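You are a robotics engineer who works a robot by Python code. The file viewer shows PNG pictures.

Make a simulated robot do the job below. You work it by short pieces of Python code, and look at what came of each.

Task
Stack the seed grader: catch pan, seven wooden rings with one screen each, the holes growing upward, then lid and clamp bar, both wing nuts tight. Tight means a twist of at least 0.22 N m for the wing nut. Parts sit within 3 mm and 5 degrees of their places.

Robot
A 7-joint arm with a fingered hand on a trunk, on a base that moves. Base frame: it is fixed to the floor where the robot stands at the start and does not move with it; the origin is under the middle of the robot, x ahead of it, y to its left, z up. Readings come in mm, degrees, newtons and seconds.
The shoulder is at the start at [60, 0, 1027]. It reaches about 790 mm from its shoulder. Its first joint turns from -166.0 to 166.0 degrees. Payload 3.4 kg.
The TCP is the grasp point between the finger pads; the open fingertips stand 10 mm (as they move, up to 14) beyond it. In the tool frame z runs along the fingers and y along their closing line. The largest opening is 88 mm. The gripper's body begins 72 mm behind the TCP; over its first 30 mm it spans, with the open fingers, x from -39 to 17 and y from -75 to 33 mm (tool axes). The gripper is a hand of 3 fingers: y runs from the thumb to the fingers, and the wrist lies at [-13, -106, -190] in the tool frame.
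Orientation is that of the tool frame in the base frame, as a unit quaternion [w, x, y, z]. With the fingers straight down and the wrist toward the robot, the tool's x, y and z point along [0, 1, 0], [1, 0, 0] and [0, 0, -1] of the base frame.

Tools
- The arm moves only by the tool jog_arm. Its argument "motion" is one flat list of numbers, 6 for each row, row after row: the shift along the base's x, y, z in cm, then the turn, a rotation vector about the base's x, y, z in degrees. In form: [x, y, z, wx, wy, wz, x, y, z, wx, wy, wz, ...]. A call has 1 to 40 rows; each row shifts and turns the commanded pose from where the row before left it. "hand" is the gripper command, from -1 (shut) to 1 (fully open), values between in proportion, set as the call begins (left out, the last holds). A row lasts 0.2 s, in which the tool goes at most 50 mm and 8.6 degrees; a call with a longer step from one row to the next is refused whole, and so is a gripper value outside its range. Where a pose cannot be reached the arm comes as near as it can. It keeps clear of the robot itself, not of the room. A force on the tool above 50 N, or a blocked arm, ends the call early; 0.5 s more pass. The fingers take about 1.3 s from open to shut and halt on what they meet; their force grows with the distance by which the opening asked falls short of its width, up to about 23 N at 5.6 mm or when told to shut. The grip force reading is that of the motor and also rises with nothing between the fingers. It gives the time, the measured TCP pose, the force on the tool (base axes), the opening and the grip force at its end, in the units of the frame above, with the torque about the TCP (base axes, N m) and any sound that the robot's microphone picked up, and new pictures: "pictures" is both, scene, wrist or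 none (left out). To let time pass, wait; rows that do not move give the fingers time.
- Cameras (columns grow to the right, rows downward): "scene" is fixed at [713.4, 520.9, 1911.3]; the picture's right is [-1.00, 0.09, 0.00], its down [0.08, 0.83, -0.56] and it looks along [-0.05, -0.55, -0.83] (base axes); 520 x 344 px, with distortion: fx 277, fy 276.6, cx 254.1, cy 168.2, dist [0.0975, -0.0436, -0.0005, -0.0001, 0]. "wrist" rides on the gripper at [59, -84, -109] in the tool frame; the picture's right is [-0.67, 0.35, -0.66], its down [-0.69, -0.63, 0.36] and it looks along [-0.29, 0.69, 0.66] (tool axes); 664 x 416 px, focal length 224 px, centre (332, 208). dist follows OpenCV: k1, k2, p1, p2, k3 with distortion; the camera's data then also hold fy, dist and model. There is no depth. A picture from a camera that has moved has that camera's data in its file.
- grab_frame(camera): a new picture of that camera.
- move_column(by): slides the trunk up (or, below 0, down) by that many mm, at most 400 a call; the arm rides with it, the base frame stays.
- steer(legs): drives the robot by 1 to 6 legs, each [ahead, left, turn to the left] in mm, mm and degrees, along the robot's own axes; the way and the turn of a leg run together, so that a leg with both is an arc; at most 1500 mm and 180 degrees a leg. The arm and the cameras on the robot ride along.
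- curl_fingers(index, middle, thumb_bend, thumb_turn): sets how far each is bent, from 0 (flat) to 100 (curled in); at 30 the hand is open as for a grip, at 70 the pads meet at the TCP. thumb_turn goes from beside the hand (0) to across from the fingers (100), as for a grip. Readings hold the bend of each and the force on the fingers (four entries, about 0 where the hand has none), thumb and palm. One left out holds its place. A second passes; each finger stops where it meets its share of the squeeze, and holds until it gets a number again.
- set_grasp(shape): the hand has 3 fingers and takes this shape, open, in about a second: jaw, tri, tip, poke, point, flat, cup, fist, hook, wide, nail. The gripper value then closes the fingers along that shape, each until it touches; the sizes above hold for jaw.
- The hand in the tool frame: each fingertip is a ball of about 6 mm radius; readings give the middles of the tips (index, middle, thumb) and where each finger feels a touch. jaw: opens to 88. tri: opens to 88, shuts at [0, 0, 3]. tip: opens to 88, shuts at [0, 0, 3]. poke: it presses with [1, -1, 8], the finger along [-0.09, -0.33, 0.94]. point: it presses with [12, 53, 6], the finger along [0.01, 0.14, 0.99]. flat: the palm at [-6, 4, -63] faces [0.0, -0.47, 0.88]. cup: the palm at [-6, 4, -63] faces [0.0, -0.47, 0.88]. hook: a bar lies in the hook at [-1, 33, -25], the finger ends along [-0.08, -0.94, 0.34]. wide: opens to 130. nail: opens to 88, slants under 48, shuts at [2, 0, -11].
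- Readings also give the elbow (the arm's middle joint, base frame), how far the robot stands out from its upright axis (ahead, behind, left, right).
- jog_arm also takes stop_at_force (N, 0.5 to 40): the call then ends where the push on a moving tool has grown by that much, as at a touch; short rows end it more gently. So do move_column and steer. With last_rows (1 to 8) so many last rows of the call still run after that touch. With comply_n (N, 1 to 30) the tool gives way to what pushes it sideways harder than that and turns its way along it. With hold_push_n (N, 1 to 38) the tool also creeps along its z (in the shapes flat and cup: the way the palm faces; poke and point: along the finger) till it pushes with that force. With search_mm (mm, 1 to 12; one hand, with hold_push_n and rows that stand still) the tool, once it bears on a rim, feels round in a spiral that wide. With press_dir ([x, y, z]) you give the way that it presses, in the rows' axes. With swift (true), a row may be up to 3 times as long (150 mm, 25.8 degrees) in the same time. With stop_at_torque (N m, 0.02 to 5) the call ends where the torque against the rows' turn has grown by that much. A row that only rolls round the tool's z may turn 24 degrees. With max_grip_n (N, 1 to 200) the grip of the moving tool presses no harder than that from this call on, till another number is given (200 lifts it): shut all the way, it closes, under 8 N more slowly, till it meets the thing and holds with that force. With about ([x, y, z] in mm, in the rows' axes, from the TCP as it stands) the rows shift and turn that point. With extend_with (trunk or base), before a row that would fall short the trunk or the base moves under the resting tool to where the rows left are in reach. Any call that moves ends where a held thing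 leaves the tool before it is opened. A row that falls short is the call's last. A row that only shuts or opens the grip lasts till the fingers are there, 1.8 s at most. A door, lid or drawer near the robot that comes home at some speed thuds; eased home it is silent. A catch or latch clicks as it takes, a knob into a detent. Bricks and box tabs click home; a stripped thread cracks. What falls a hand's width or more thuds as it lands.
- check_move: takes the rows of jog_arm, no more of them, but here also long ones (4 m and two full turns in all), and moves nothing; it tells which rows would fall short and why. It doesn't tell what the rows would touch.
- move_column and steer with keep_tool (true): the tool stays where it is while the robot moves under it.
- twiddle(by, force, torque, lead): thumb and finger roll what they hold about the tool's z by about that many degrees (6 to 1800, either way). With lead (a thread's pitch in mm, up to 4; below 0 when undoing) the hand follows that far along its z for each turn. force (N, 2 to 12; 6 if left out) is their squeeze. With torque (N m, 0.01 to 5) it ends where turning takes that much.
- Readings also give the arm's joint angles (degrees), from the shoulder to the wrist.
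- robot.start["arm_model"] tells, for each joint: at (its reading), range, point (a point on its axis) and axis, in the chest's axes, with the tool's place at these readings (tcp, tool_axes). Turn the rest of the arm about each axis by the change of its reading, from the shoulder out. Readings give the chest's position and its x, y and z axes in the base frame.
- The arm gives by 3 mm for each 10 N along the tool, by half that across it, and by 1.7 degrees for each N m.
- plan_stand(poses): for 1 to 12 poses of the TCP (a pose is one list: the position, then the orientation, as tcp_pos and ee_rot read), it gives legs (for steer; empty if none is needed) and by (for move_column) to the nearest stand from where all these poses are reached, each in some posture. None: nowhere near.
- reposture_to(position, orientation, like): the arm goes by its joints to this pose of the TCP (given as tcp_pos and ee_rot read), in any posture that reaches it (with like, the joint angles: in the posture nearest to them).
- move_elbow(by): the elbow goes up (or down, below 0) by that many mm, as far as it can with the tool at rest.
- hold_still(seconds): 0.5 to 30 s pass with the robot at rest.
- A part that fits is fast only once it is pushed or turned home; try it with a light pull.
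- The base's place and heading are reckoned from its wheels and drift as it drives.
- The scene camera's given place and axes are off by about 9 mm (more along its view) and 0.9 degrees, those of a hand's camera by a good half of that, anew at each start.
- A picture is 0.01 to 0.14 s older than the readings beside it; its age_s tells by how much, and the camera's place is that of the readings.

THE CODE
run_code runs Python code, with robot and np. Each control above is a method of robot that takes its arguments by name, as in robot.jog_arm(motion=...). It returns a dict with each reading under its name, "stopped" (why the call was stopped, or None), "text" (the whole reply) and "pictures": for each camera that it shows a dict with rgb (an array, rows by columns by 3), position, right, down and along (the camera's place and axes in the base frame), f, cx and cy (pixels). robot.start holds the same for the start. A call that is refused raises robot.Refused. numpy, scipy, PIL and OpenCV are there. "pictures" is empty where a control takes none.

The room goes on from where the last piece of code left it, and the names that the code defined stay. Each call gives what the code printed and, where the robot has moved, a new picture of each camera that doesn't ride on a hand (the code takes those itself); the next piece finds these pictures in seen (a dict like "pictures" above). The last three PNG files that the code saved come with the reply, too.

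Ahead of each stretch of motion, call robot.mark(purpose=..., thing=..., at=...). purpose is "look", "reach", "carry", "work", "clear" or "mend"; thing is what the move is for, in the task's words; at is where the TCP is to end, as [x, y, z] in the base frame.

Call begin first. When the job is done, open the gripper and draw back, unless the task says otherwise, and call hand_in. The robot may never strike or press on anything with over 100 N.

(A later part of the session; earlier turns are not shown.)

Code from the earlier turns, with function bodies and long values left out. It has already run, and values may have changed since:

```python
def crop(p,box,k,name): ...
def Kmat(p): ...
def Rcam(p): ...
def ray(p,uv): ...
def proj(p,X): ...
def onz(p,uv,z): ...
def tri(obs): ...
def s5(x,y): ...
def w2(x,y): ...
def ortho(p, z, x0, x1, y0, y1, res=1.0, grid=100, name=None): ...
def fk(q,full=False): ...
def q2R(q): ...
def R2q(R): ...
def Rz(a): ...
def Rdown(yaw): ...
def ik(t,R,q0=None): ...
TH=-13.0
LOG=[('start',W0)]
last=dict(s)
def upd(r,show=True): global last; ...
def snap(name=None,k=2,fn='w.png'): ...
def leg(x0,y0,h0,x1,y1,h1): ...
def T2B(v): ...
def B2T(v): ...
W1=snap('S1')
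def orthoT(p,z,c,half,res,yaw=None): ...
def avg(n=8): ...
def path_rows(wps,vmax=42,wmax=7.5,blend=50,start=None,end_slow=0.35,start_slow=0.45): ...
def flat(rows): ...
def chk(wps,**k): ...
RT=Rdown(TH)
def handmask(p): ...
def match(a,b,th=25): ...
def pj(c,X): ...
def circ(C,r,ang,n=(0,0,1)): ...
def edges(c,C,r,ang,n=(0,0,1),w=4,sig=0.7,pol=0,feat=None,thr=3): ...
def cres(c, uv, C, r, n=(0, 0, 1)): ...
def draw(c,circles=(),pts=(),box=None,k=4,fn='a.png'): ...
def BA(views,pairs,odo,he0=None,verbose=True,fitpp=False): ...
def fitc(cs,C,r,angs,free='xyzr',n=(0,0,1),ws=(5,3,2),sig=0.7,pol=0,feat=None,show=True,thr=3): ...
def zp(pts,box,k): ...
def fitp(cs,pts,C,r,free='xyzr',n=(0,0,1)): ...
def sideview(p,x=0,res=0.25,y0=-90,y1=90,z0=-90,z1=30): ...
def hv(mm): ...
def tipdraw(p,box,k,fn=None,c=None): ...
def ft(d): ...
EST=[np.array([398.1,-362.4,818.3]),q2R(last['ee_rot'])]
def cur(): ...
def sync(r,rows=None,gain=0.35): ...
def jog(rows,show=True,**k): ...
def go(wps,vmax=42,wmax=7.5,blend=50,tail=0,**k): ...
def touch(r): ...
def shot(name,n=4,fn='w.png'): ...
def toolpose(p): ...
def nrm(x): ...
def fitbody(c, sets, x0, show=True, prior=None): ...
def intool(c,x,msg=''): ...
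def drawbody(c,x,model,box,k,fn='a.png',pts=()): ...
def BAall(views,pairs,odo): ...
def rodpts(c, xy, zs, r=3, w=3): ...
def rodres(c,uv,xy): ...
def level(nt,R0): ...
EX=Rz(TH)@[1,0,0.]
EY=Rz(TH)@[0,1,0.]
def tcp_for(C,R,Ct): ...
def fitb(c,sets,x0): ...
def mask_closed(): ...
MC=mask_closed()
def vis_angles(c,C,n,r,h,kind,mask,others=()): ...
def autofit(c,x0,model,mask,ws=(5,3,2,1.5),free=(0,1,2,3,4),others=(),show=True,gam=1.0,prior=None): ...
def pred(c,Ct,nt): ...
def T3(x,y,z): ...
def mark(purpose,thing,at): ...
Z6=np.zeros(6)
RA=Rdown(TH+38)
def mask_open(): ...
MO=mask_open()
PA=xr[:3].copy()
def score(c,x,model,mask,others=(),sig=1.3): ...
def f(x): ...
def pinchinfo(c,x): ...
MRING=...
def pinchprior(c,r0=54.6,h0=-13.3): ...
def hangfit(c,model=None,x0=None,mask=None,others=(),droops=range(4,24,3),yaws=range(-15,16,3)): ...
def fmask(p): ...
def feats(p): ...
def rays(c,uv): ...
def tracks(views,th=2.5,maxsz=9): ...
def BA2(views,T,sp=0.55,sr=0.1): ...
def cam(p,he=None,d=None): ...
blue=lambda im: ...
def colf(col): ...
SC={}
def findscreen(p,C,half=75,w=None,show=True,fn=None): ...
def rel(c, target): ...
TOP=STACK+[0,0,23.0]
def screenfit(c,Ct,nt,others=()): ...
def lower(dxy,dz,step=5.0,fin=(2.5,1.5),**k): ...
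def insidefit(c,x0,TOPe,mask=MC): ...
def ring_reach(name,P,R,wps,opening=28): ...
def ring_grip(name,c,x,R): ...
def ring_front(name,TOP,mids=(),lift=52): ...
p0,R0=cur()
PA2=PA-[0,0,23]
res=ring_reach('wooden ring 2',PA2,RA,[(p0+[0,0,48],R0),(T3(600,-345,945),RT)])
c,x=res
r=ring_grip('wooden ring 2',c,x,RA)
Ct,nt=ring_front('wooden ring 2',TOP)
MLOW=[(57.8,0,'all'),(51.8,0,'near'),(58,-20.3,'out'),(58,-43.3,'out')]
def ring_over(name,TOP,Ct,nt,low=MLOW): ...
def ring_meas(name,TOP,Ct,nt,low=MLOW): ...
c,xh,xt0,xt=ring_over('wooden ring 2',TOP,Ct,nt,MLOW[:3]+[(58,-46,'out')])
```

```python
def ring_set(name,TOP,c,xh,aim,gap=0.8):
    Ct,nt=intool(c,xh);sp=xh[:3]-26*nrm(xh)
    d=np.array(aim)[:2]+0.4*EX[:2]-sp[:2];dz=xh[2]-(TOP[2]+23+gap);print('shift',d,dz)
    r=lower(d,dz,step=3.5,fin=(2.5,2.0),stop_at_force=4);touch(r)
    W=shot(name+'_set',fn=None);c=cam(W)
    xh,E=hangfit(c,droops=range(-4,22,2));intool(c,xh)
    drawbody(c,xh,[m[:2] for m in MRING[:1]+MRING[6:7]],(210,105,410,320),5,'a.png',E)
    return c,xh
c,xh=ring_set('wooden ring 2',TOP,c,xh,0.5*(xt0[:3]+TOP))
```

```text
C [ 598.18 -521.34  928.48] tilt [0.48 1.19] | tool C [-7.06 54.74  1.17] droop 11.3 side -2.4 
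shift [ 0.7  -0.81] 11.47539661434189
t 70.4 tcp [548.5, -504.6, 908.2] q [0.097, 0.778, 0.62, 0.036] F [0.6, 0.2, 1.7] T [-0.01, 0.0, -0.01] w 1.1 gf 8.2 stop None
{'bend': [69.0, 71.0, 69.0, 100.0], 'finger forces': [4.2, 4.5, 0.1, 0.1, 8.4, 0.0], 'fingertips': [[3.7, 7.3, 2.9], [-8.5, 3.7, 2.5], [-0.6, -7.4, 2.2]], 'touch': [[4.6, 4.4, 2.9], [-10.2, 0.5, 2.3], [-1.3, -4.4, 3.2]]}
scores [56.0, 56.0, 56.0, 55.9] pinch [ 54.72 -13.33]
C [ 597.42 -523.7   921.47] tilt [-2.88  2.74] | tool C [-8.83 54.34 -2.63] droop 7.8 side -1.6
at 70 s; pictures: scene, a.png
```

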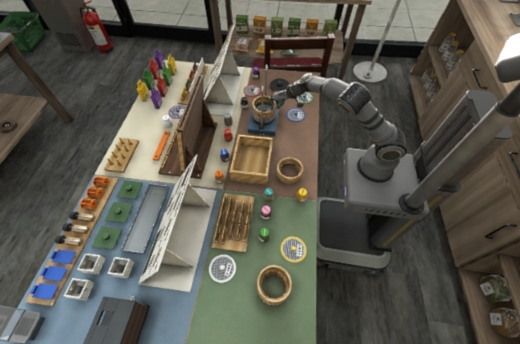

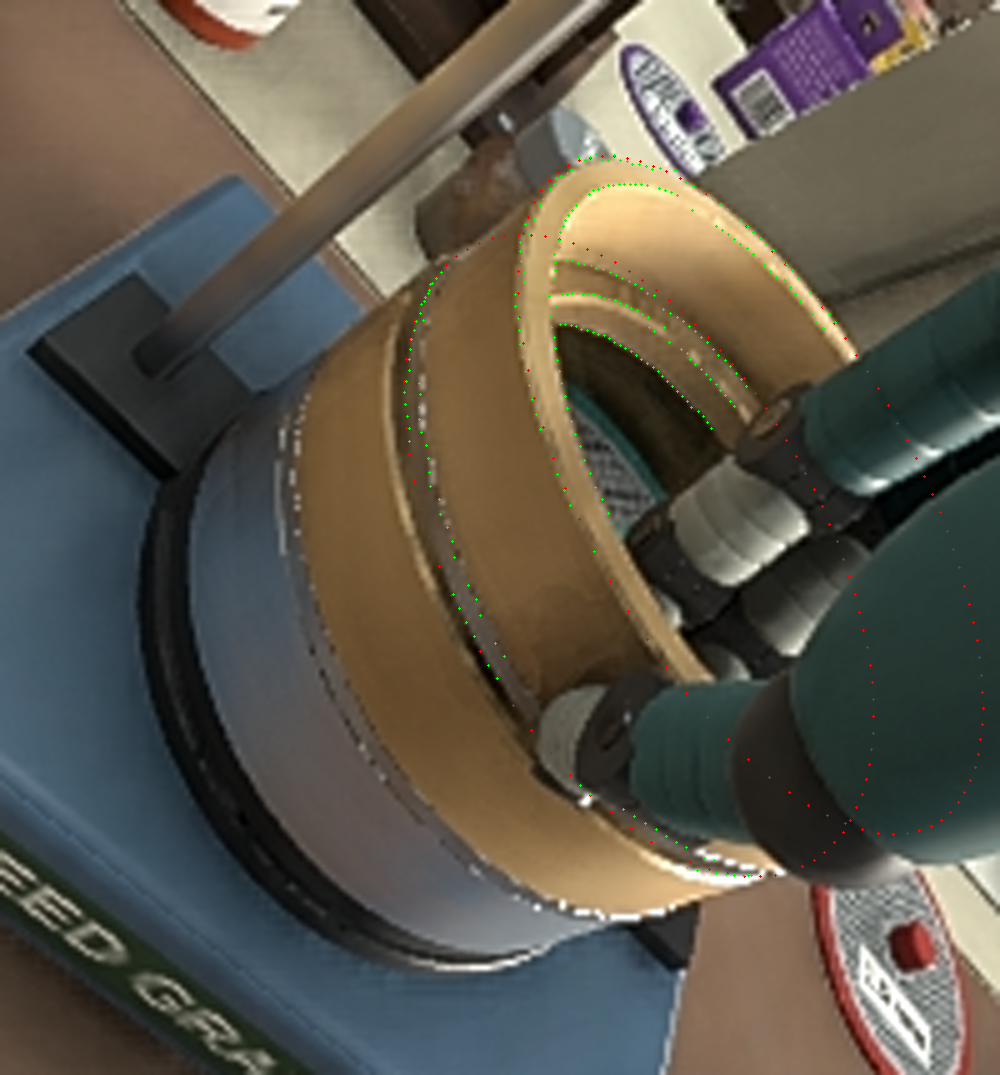

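```python
W=LOG[-1][1]
cc=dict(c);cc['rgb']=((c['rgb']/255.)**.65*255).astype('u1')
crop(cc,(262,140,382,300),9,'a.png')
oth=[(xh[:3],nrm(xh),59,-23,0)]
for mdl in ([(57.8,0,'all')],[(58,-20.3,'out')],[(58,-46,'out')],[(59.5,-57.2,'out')],[(58,-46,'out'),(59.5,-57.2,'out')]):
    print(mdl);autofit(c,np.r_[TOP,0,0],mdl,MC,ws=(3,2,1.5),free=(0,1),others=oth,gam=.7);x_,E_=autofit(c,np.r_[TOP,0,0],mdl,MC,ws=(3,2,1.5),free=(0,1,2),others=oth,gam=.7)
n=nrm(xh)
draw(cc,[(xh[:3]-23*n,58,n),(TOP,58)],(),(262,140,382,300),9,'b.png');
```

```text
[(57.8, 0, 'all')]
C [ 598.9  -523.77  893.2 ] tilt [0. 0.] | tool C [-6.79 50.28 25.31] droop 11.2 side -3.7 med 0.09 n 51 inl 0.88
C [ 598.46 -523.39  893.72] tilt [0. 0.] | tool C [-6.55 49.87 24.69] droop 11.2 side -3.7 med 0.14 n 53 inl 0.92
[(58, -20.3, 'out')]
C [ 597.99 -523.25  893.2 ] tilt [0. 0.] | tool C [-6.49 49.29 25.1 ] droop 11.2 side -3.7 med 0.39 n 58 inl 0.81
C [ 595.79 -521.53  896.34] tilt [0. 0.] | tool C [-5.52 47.42 21.46] droop 11.2 side -3.7 med 0.36 n 57 inl 0.88
[(58, -46, 'out')]
C [ 597.87 -522.74  893.2 ] tilt [0. 0.] | tool C [-6.02 49.07 25.02] droop 11.2 side -3.7 med 0.12 n 59 inl 0.93
C [ 598.22 -522.94  892.67] tilt [0. 0.] | tool C [-6.1  49.34 25.63] droop 11.2 side -3.7 med 0.11 n 59 inl 0.92
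[(59.5, -57.2, 'out')]
C [ 598.25 -522.27  893.2 ] tilt [0. 0.] | tool C [-5.48 49.33 25.04] droop 11.2 side -3.7 med 0.11 n 55 inl 0.93
C [ 598.54 -522.56  892.62] tilt [0. 0.] | tool C [-5.66 49.55 25.69] droop 11.2 side -3.7 med 0.10 n 58 inl 0.90
[(58, -46, 'out'), (59.5, -57.2, 'out')]
C [ 598.04 -522.55  893.2 ] tilt [0. 0.] | tool C [-5.8  49.19 25.03] droop 11.2 side -3.7 med 0.14 n 117 inl 0.91
C [ 598.57 -522.96  892.28] tilt [0. 0.] | tool C [-6.02 49.61 26.07] droop 11.2 side -3.7 med 0.12 n 116 inl 0.92
at 70 s; pictures: a.png, b.png
```

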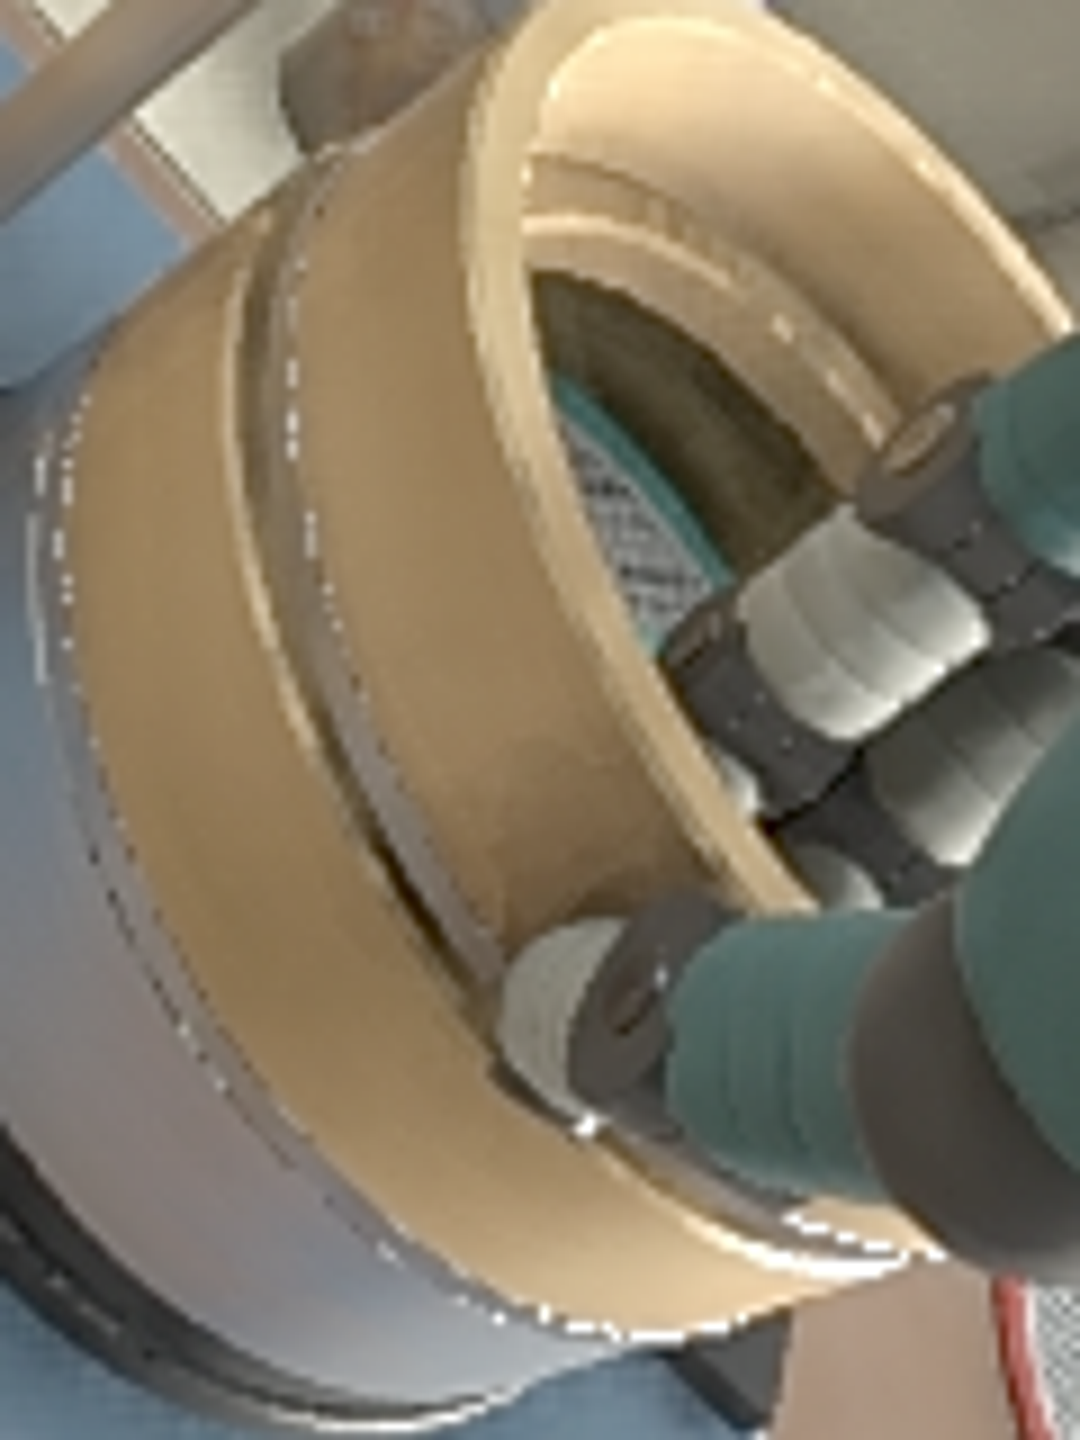

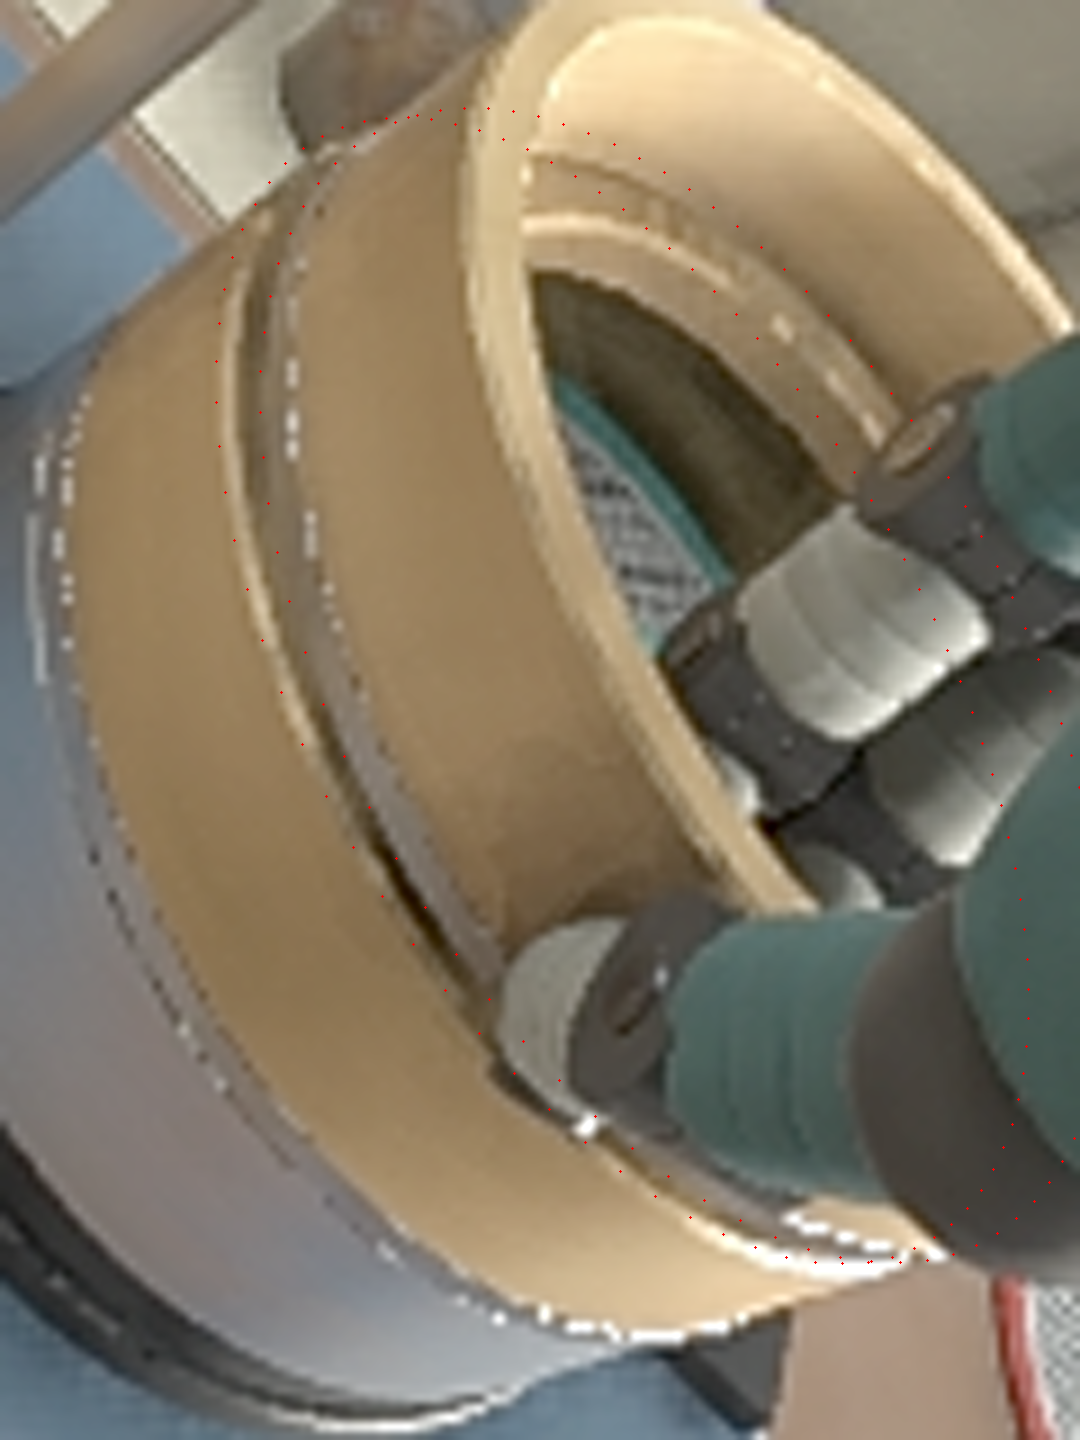

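```python
def ring_free(name,TOP):
    mark('clear',name,cur()[0])
    r=jog([Z6],hand=hv(28))
    W=shot(name+'_free',fn=None);c=cam(W)
    xh,E=autofit(c,np.r_[TOP+[0,0,23],0,0],MRING,MO,ws=(5,3,2,1.5,1.2))
    xt,E2=autofit(c,np.r_[TOP,0,0],[(58,-20.3,'out')],MO,ws=(3,2,1.5),free=(0,1))
    print('upper - lower',xh[:3]-xt[:3],'tilt',np.degrees(xh[3:]))
    n=nrm(xh);draw(c,[(xh[:3]+h*n,r_,n) for r_,h,_ in MRING[:1]],E[:1]+E2,(210,105,410,320),6,'a.png');return c,xh
c,xh=ring_free('wooden ring 2',TOP)
```

```text
t 72.0 tcp [547.2, -503.7, 907.2] q [0.097, 0.778, 0.62, 0.036] F [0.3, 0.4, -0.2] T [-0.01, 0.01, 0.02] w 26.2 gf 0.1 stop None
C [ 596.7  -523.63  917.78] tilt [2.29 0.14] | tool C [-8.89 53.2   0.55] droop 13.5 side -3.0 med 0.33 n 214 inl 0.73
C [ 596.44 -523.32  893.2 ] tilt [0. 0.] | tool C [-7.11 48.08 24.53] droop 11.3 side -3.7 med 0.67 n 37 inl 0.65
upper - lower [ 0.26 -0.31 24.58] tilt [2.29 0.14]
at 72 s; pictures: scene, a.png
```

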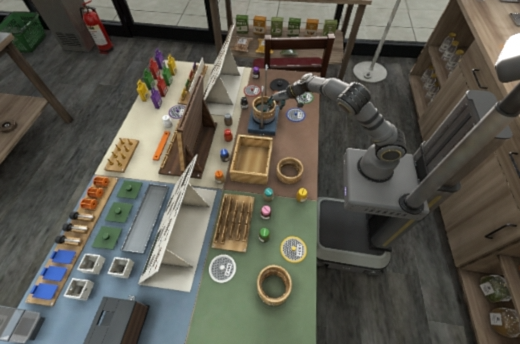

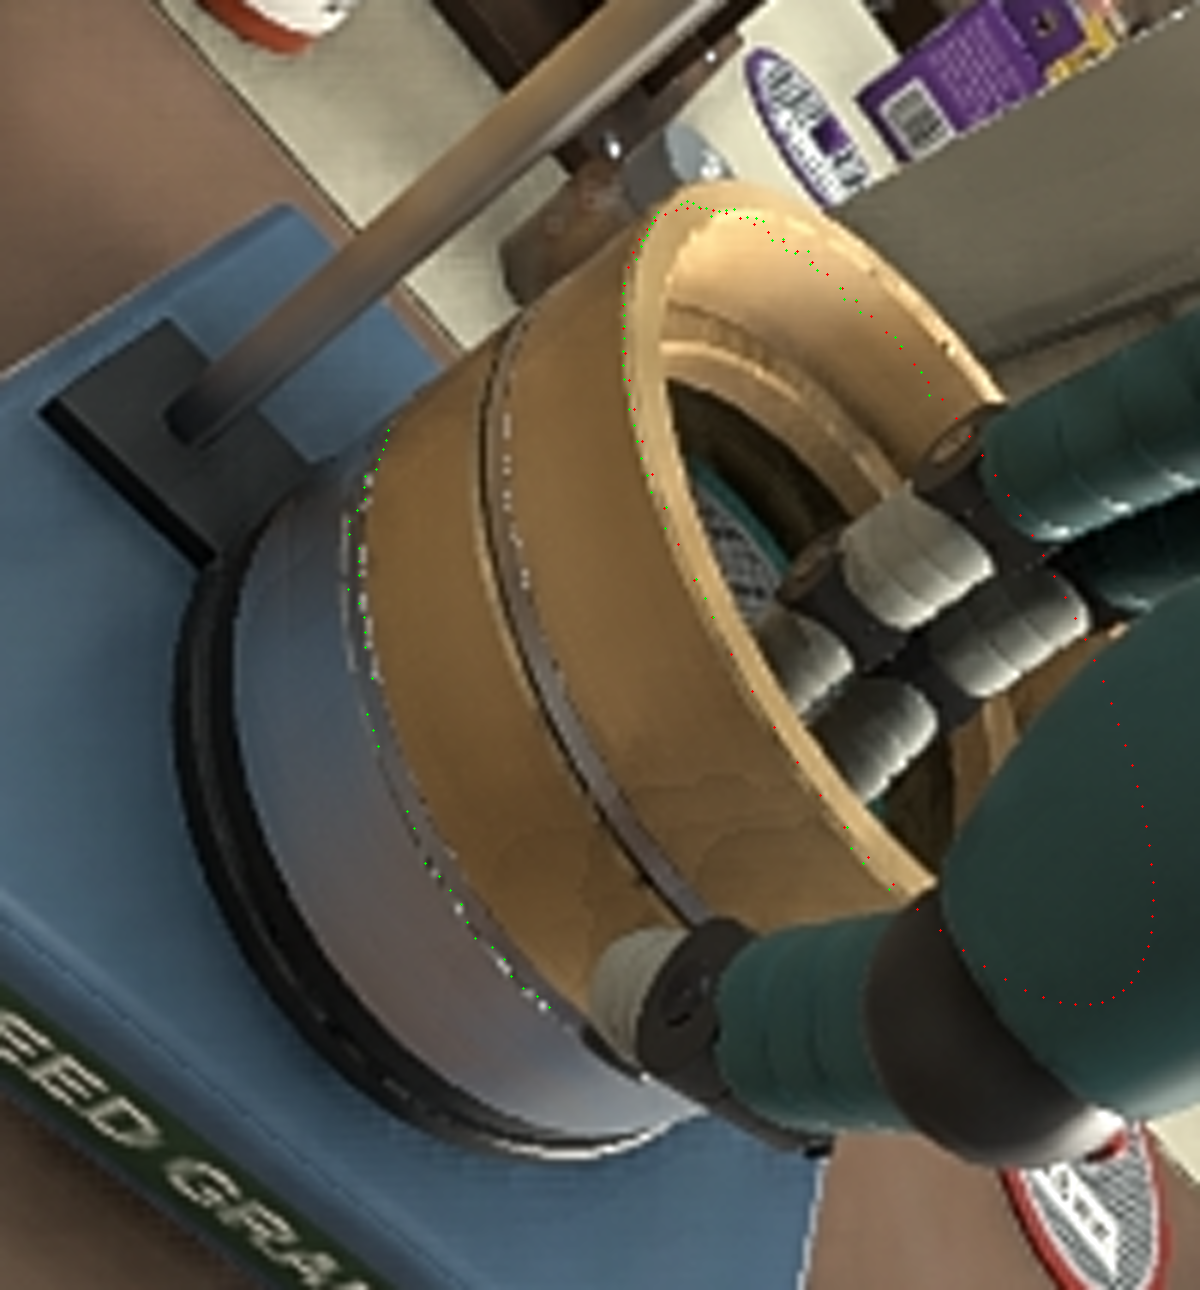

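```python
def freefit(c,C,mask=MO,model=None):
    model=model or MRING;best=[]
    for a in np.arange(-6,6.1,1.5):
        for b in np.arange(-6,6.1,1.5):
            t=np.tan(np.radians([a,b]));dz=58*np.linalg.norm(t)
            for ex in (-1.5,0,1.5):
                x0=np.r_[C+[0,0,dz]+np.r_[20*t,0]+ex*EX,t];best.append((score(c,x0,model,mask,(),1.0),x0))
    best.sort(key=lambda b:-b[0]);out=[]
    for b in best[:4]:
        x,E=autofit(c,b[1],model,mask,ws=(3,2,1.5,1.2),show=False);out.append((score(c,x,model,mask,(),0.6),x,E))
    out.sort(key=lambda b:-b[0]);print([round(float(o[0]),1) for o in out]);intool(c,out[0][1]);return out[0][1:]
xh,E=freefit(c,TOP+[-1,0,23])
n=nrm(xh);draw(c,[(xh[:3]+h*n,r_,n) for r_,h,_ in MRING[:1]+MRING[6:7]],E,(250,125,410,290),7,'a.png');
xt,E2=autofit(c,np.r_[TOP,0,0],[(58,-46,'out'),(59.5,-57.2,'out')],MO,ws=(3,2,1.5),free=(0,1),gam=.7)
for a in (0,90,180,270):
    d=Rz(TH+a)@[1,0,0.];d=d-n*(d@n);d/=np.linalg.norm(d);X=xh[:3]-23*n+58*d;print(a,B2T(X-xt[:3]))
```

```text
[57.2, 56.9, 56.6, 56.0]
C [ 599.73 -522.88  920.27] tilt [-2.33  1.56] | tool C [-7.62 56.42 -1.43] droop 8.7 side -2.6 
C [ 599.26 -522.59  893.2 ] tilt [0. 0.] | tool C [-5.75 50.63 24.95] droop 11.3 side -3.7 med 0.11 n 116 inl 0.94
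0 [59.5  -0.53  6.75]
90 [ 1.61 57.42  3.09]
180 [-56.37  -0.62   1.44]
270 [  1.52 -58.56   5.09]
at 72 s; pictures: a.png
```

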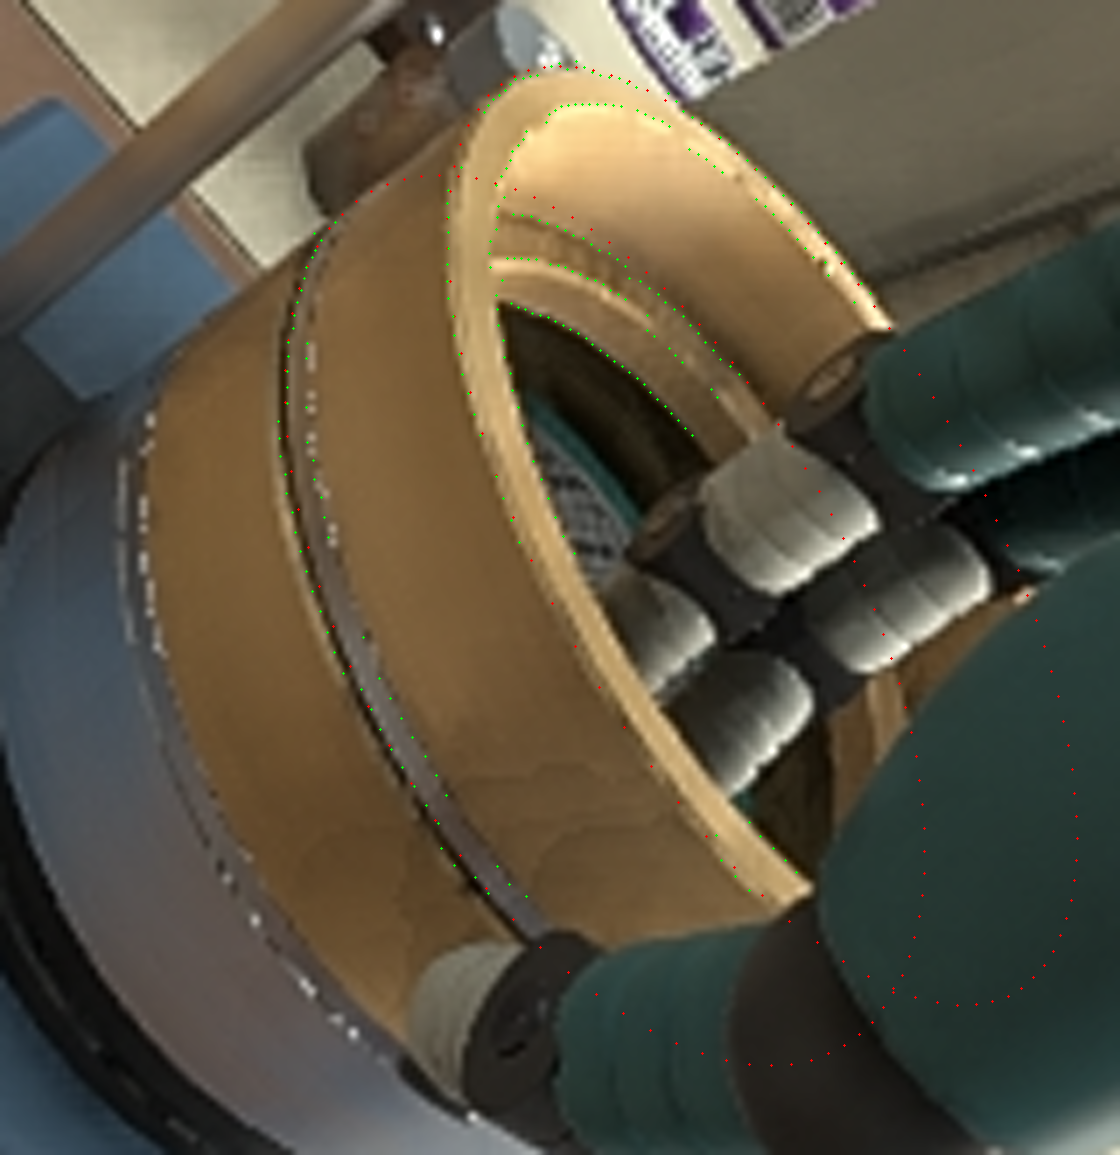

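```python
def gaps(c,xh,tips):
    n=nrm(xh);out=[]
    for t in tips:
        d=c['tcp']+c['R']@np.array(t)-xh[:3];h=d@n;out.append((np.linalg.norm(d-h*n),h))
    return np.array(out)
g=gaps(c,xh,last['fingertips']);print(g)
free=52-5.0-g[:2,0].max();print('free way',free)
dirn=-EX+0.15*EY;dirn/=np.linalg.norm(dirn)
mark('mend','wooden ring 2',cur()[0]+dirn*(free+2.5))
st=[(free-1.5)/2]*2+[1.6,1.3,1.1]
r=jog([np.r_[dirn*v/10,0,0,0] for v in st]);touch(r)
W=shot('ring2_nudged',fn=None);c=cam(W)
xh,E=freefit(c,TOP+[0,0,23]);print(gaps(c,xh,last['fingertips']))
n=nrm(xh);draw(c,[(xh[:3]+h*n,r_,n) for r_,h,_ in MRING[:1]],E[:1],(250,115,410,290),7,'a.png');
```

```text
[[ 37.37 -10.83]
 [ 34.39  -9.29]
 [ 75.98 -16.15]]
free way 9.626142620279381
t 73.4 tcp [535.6, -499.2, 908.0] q [0.097, 0.778, 0.62, 0.035] F [0.6, 0.1, 0.3] T [-0.03, -0.03, 0.0] w 26.7 gf 0.0 stop None
{'bend': [56.0, 57.0, 58.0, 100.0], 'finger forces': [0.2, 0.0, 0.1, 0.0, 0.1, 0.0], 'fingertips': [[5.2, 20.0, 3.4], [-9.7, 21.1, 2.7], [0.6, -20.7, 2.8]]}
[56.3, 56.3, 56.3, 56.2]
C [ 598.97 -522.77  918.3 ] tilt [-0.34  0.01] | tool C [-8.87 67.08  3.16] droop 10.9 side -3.8 
[[ 48.1  -10.05]
 [ 45.25  -8.18]
 [ 86.66 -16.85]]
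at 73 s; pictures: scene, a.png
```

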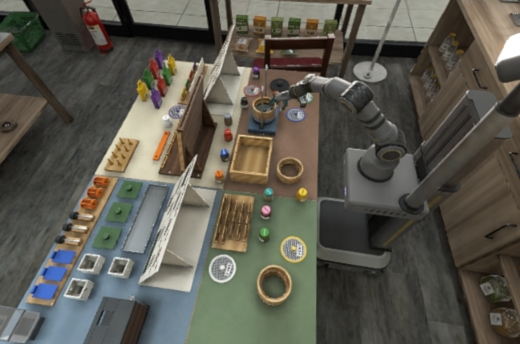

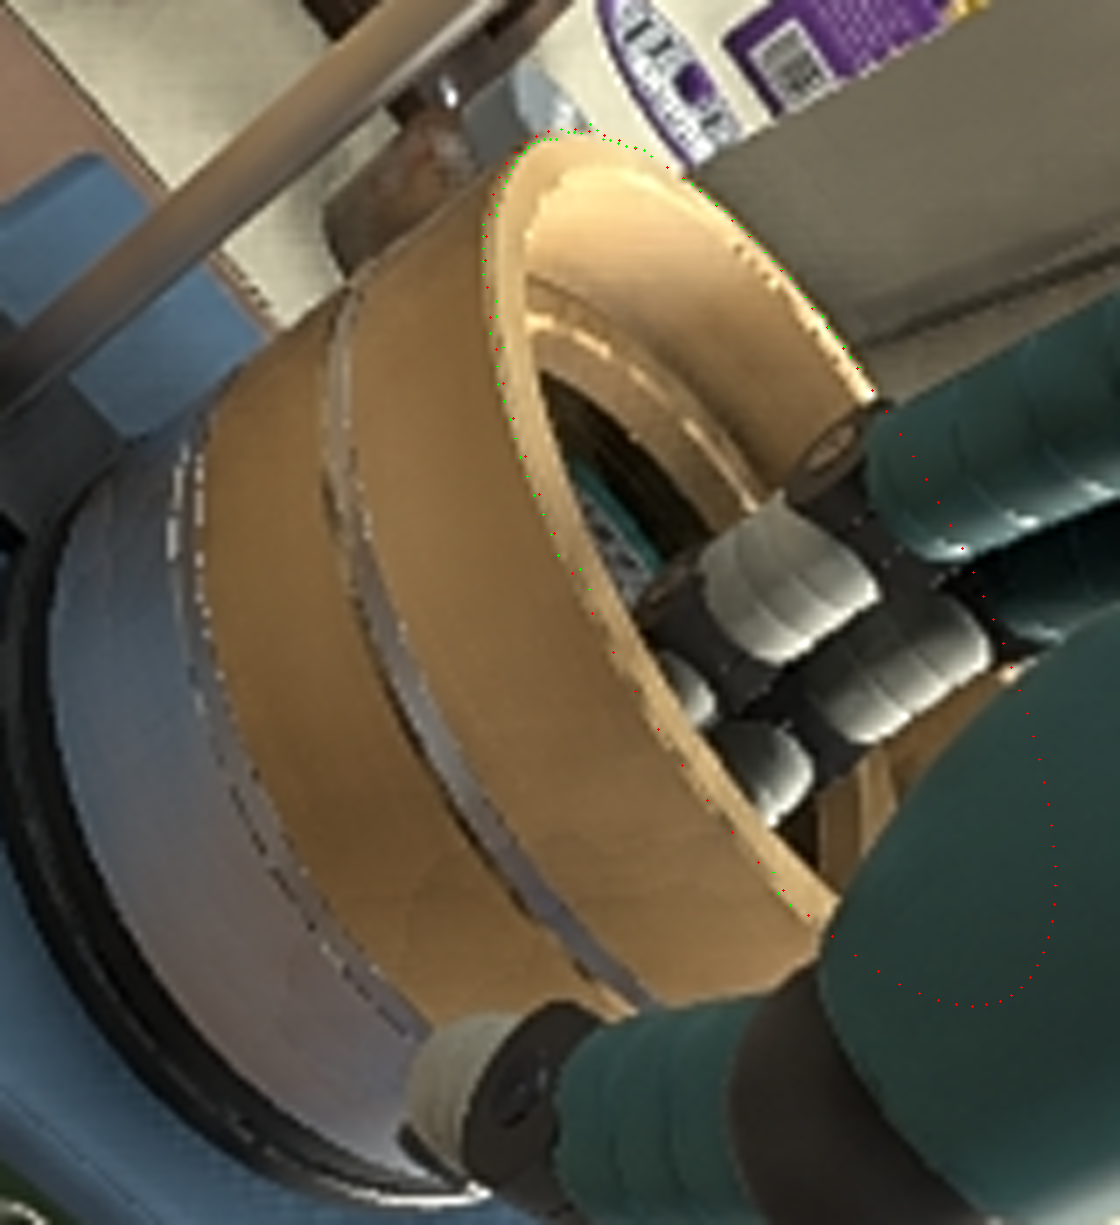

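```python
V=dict(LOG)
def t2(*obs):
    X,e=tri([(cam(V[k]) if isinstance(k,str) else k,w2(*u)) for k,u in obs]);return B2T(X).round(),np.round(e,1)
print('stand top left',*t2(('pan_hover2',(1119,119)),('pan_touch',(1222,54)),('pan_carry',(1075,108)),('pan_hover_seat',(917,142)),('ring1_front',(1003,55))))
print('gusset top',*t2(('pan_hover2',(1060,234)),('pan_touch',(1137,193)),('pan_carry',(1017,237)),('ring1_front',(960,204))))
print('rodR top',*t2(('ring1_front',(1272,207)),('S1',(775,366))))
print('rodR thread start',*t2(('pan_hover2',(1313,293)),('ring1_front',(1172,248)),('pan_hover_seat',(1256,277)),('pan_carry',(1268,322))))
print('brown jar top',*t2(('S1',(647,516)),('pan_carry',(886,588)),('ring1_front',(812,578)),('pan_hover_seat',(838,727))))
print('purple jar top',*t2(('pan_carry',(982,571)),('ring1_front',(932,561)),('pan_hover_seat',(912,658))))
print('black jar top',*t2(('S1',(655,409)),('pan_hover1',(765,448))))
print('crate corner top',*t2(('S1',(533,280)),('pan_hover1',(621,277)),('pan_hover2',(765,118)),('pan_carry',(668,105))))
print('dark board top',*t2(('S1',(741,193)),('pan_hover1',(908,160))))
def orthoW(p,z,x0,x1,y0,y1,res=1.0,grid=100,name=None):
    c=dict(cam(p)) if 'tcp' in p else dict(p)
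    c['position']=B2T(c['position'])
    for k in('right','down','along'): c[k]=B2T(c[k])
    return ortho(c,z,x0,x1,y0,y1,res,grid,name)
_=orthoW(W1,801,350,1250,-900,100,0.8,100,'a.png')
```

```text
stand top left [ 915. -388. 1066.] [0.4 0.3 0.8 0.4 0.4]
gusset top [ 945. -470. 1007.] [0.6 0.5 0.2 0.4]
rodR top [ 757. -476. 1104.] [5.4 5.4]
rodR thread start [ 697. -446. 1064.] [0.9 0.3 0.3 1. ]
brown jar top [ 655. -543.  853.] [1.3 1.4 3.4 1.3]
purple jar top [ 790. -723.  859.] [1.  0.5 0.5]
black jar top [ 818. -466.  857.] [0.7 0.7]
crate corner top [ 795. -198.  882.] [1.3 2.7 1.1 0.5]
dark board top [ 978. -307. 1116.] [0.2 0.2]
at 73 s; pictures: a.png
```

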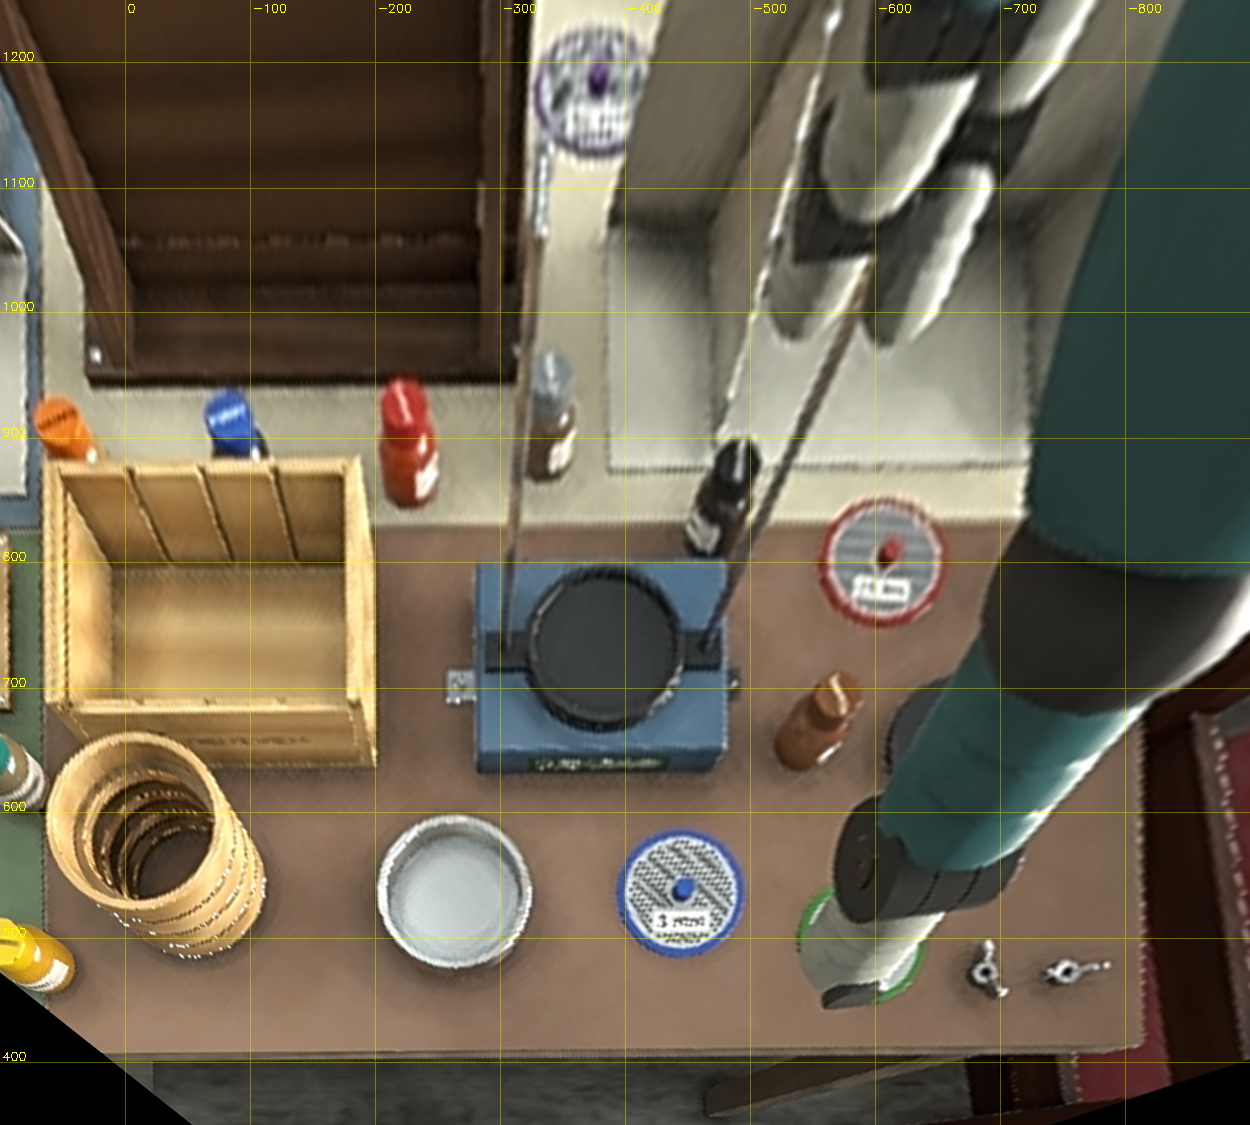

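```python
PITCH=24.0
def top(k): return np.array([598.5,-522.4,870.2+PITCH*k])
OFF=[np.eye(3),np.zeros(3)]     # world = OFF[0] @ odometry + OFF[1]
def o2w(p): return OFF[0]@np.array(p,float)+OFF[1]
def w2o(p): return OFF[0].T@(np.array(p,float)-OFF[1])
def upd(r,show=True):
    global last
    r=dict(r);r['odo_tcp']=r['tcp_pos'];r['tcp_pos']=[round(float(v),2) for v in o2w(r['tcp_pos'])];r['ee_rot']=R2q(OFF[0]@q2R(r['ee_rot']))
    last=r
    if show: print('t',r['time_s'],'tcpT',B2T(r['tcp_pos']).round(1),'F',r['contact_force'],'T',r['torque'],'w',r['grip_width'],'gf',r['grasp_force'],'stop',r['stopped'],[l for l in r['text'].split('\n') if 'sound' in l or 'hear' in l])
    return r
def snap(name=None,k=2,fn=None):
    p=dict(robot.grab_frame(camera='wrist')['pictures']['wrist'])
    p['position']=o2w(p['position'])
    for a in('right','down','along'): p[a]=OFF[0]@np.array(p[a])
    p['tcp']=np.array(last['tcp_pos']);p['R']=q2R(last['ee_rot']);p['base']=last['robot x, y, heading'];p['tips']=last['fingertips']
    LOG.append((name,p));return p
def flat(rows): return [float(v) for r in rows for v in np.r_[OFF[0].T@np.array(r[:3],float),OFF[0].T@np.array(r[3:],float)]]
def mark(purpose,thing,at): robot.mark(purpose=purpose,thing=thing,at=[round(float(v),1) for v in w2o(at)])
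def baseT():
    x,y,h=last['robot x, y, heading'];p=B2T(o2w([x,y,0]));return np.array([p[0],p[1],h+np.degrees(np.arctan2(OFF[0][1,0],OFF[0][0,0]))-TH])
def drive(goals,**k):
    # goals: table-frame (x, y, heading)
    b=baseT();legs=[]
    for g in goals: legs.append(leg(*b,*g));b=np.array(g,float)
    r=upd(robot.steer(legs=legs,**k));sync(r);print('legs',np.round(legs,1).tolist(),'base',baseT(),'out',r['stands out']);return r
def shift_world(dR,dt):
    # the world frame is corrected: X -> dR X + dt for all that rides on the robot
    global last
    OFF[0],OFF[1]=dR@OFF[0],dR@OFF[1]+dt
    EST[0],EST[1]=dR@EST[0]+dt,dR@EST[1]
    last['tcp_pos']=list(dR@np.array(last['tcp_pos'])+dt);last['ee_rot']=R2q(dR@q2R(last['ee_rot']))
    p=LOG[-1][1];p['position']=dR@p['position']+dt;p['tcp']=dR@p['tcp']+dt;p['R']=dR@p['R'];p['est']=(dR@p['est'][0]+dt,dR@p['est'][1])
    for a in('right','down','along'): p[a]=dR@p[a]
def reloc(meas,known,rot=True):
    A=np.array(meas)[:,:2];B=np.array(known)[:,:2];ma,mb=A.mean(0),B.mean(0);a=0
    if rot and len(A)>1:
        H=(A-ma).T@(B-mb);a=np.degrees(np.arctan2(H[0,1]-H[1,0],H[0,0]+H[1,1]))
    dR=Rz(a);dt=np.r_[mb-dR[:2,:2]@ma,0];print('reloc',(mb-ma).round(2),'turn %.2f'%a,'res',(A@dR[:2,:2].T+dt[:2]-B).round(2).tolist());shift_world(dR,dt)
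p0,R0=cur()
mark('clear','wooden ring 2',T3(585,-330,975))
r=go([(p0+5*EX+[0,0,36],R0),(T3(590,-320,975),RT)],blend=20,hand=hv(34))
mark('reach','1.5 mm screen',SC['red']+[0,0,10])
r=drive([(150,-385,0)])
W=shot('S2')
_=orthoW(W,801,400,1000,-900,-200,0.6,100,'a.png')
```

```text
t 74.8 tcpT [ 590.6 -319.5  974.1] F [0.2, 0.9, 0.1] T [0.0, -0.01, -0.01] w 31.6 gf 0.1 stop None []
  err [ 0.71  0.32 -0.9 ] [ 0.14 -0.18 -0.24] joints [-15.4, 24.8, -63.1, 103.4, 63.6, 51.0, -76.5] chest z 1027.8
t 77.0 tcpT [ 621.6 -609.   974. ] F [0.2, 0.1, 0.3] T [-0.03, 0.0, 0.0] w 31.6 gf 0.1 stop None []
legs [[32.4, -285.2, -0.3]] base [ 150.56 -384.08   -0.3 ] out [526.0, 276.0, 275.0, 281.0]
at 77 s; pictures: scene, w.png, a.png
```

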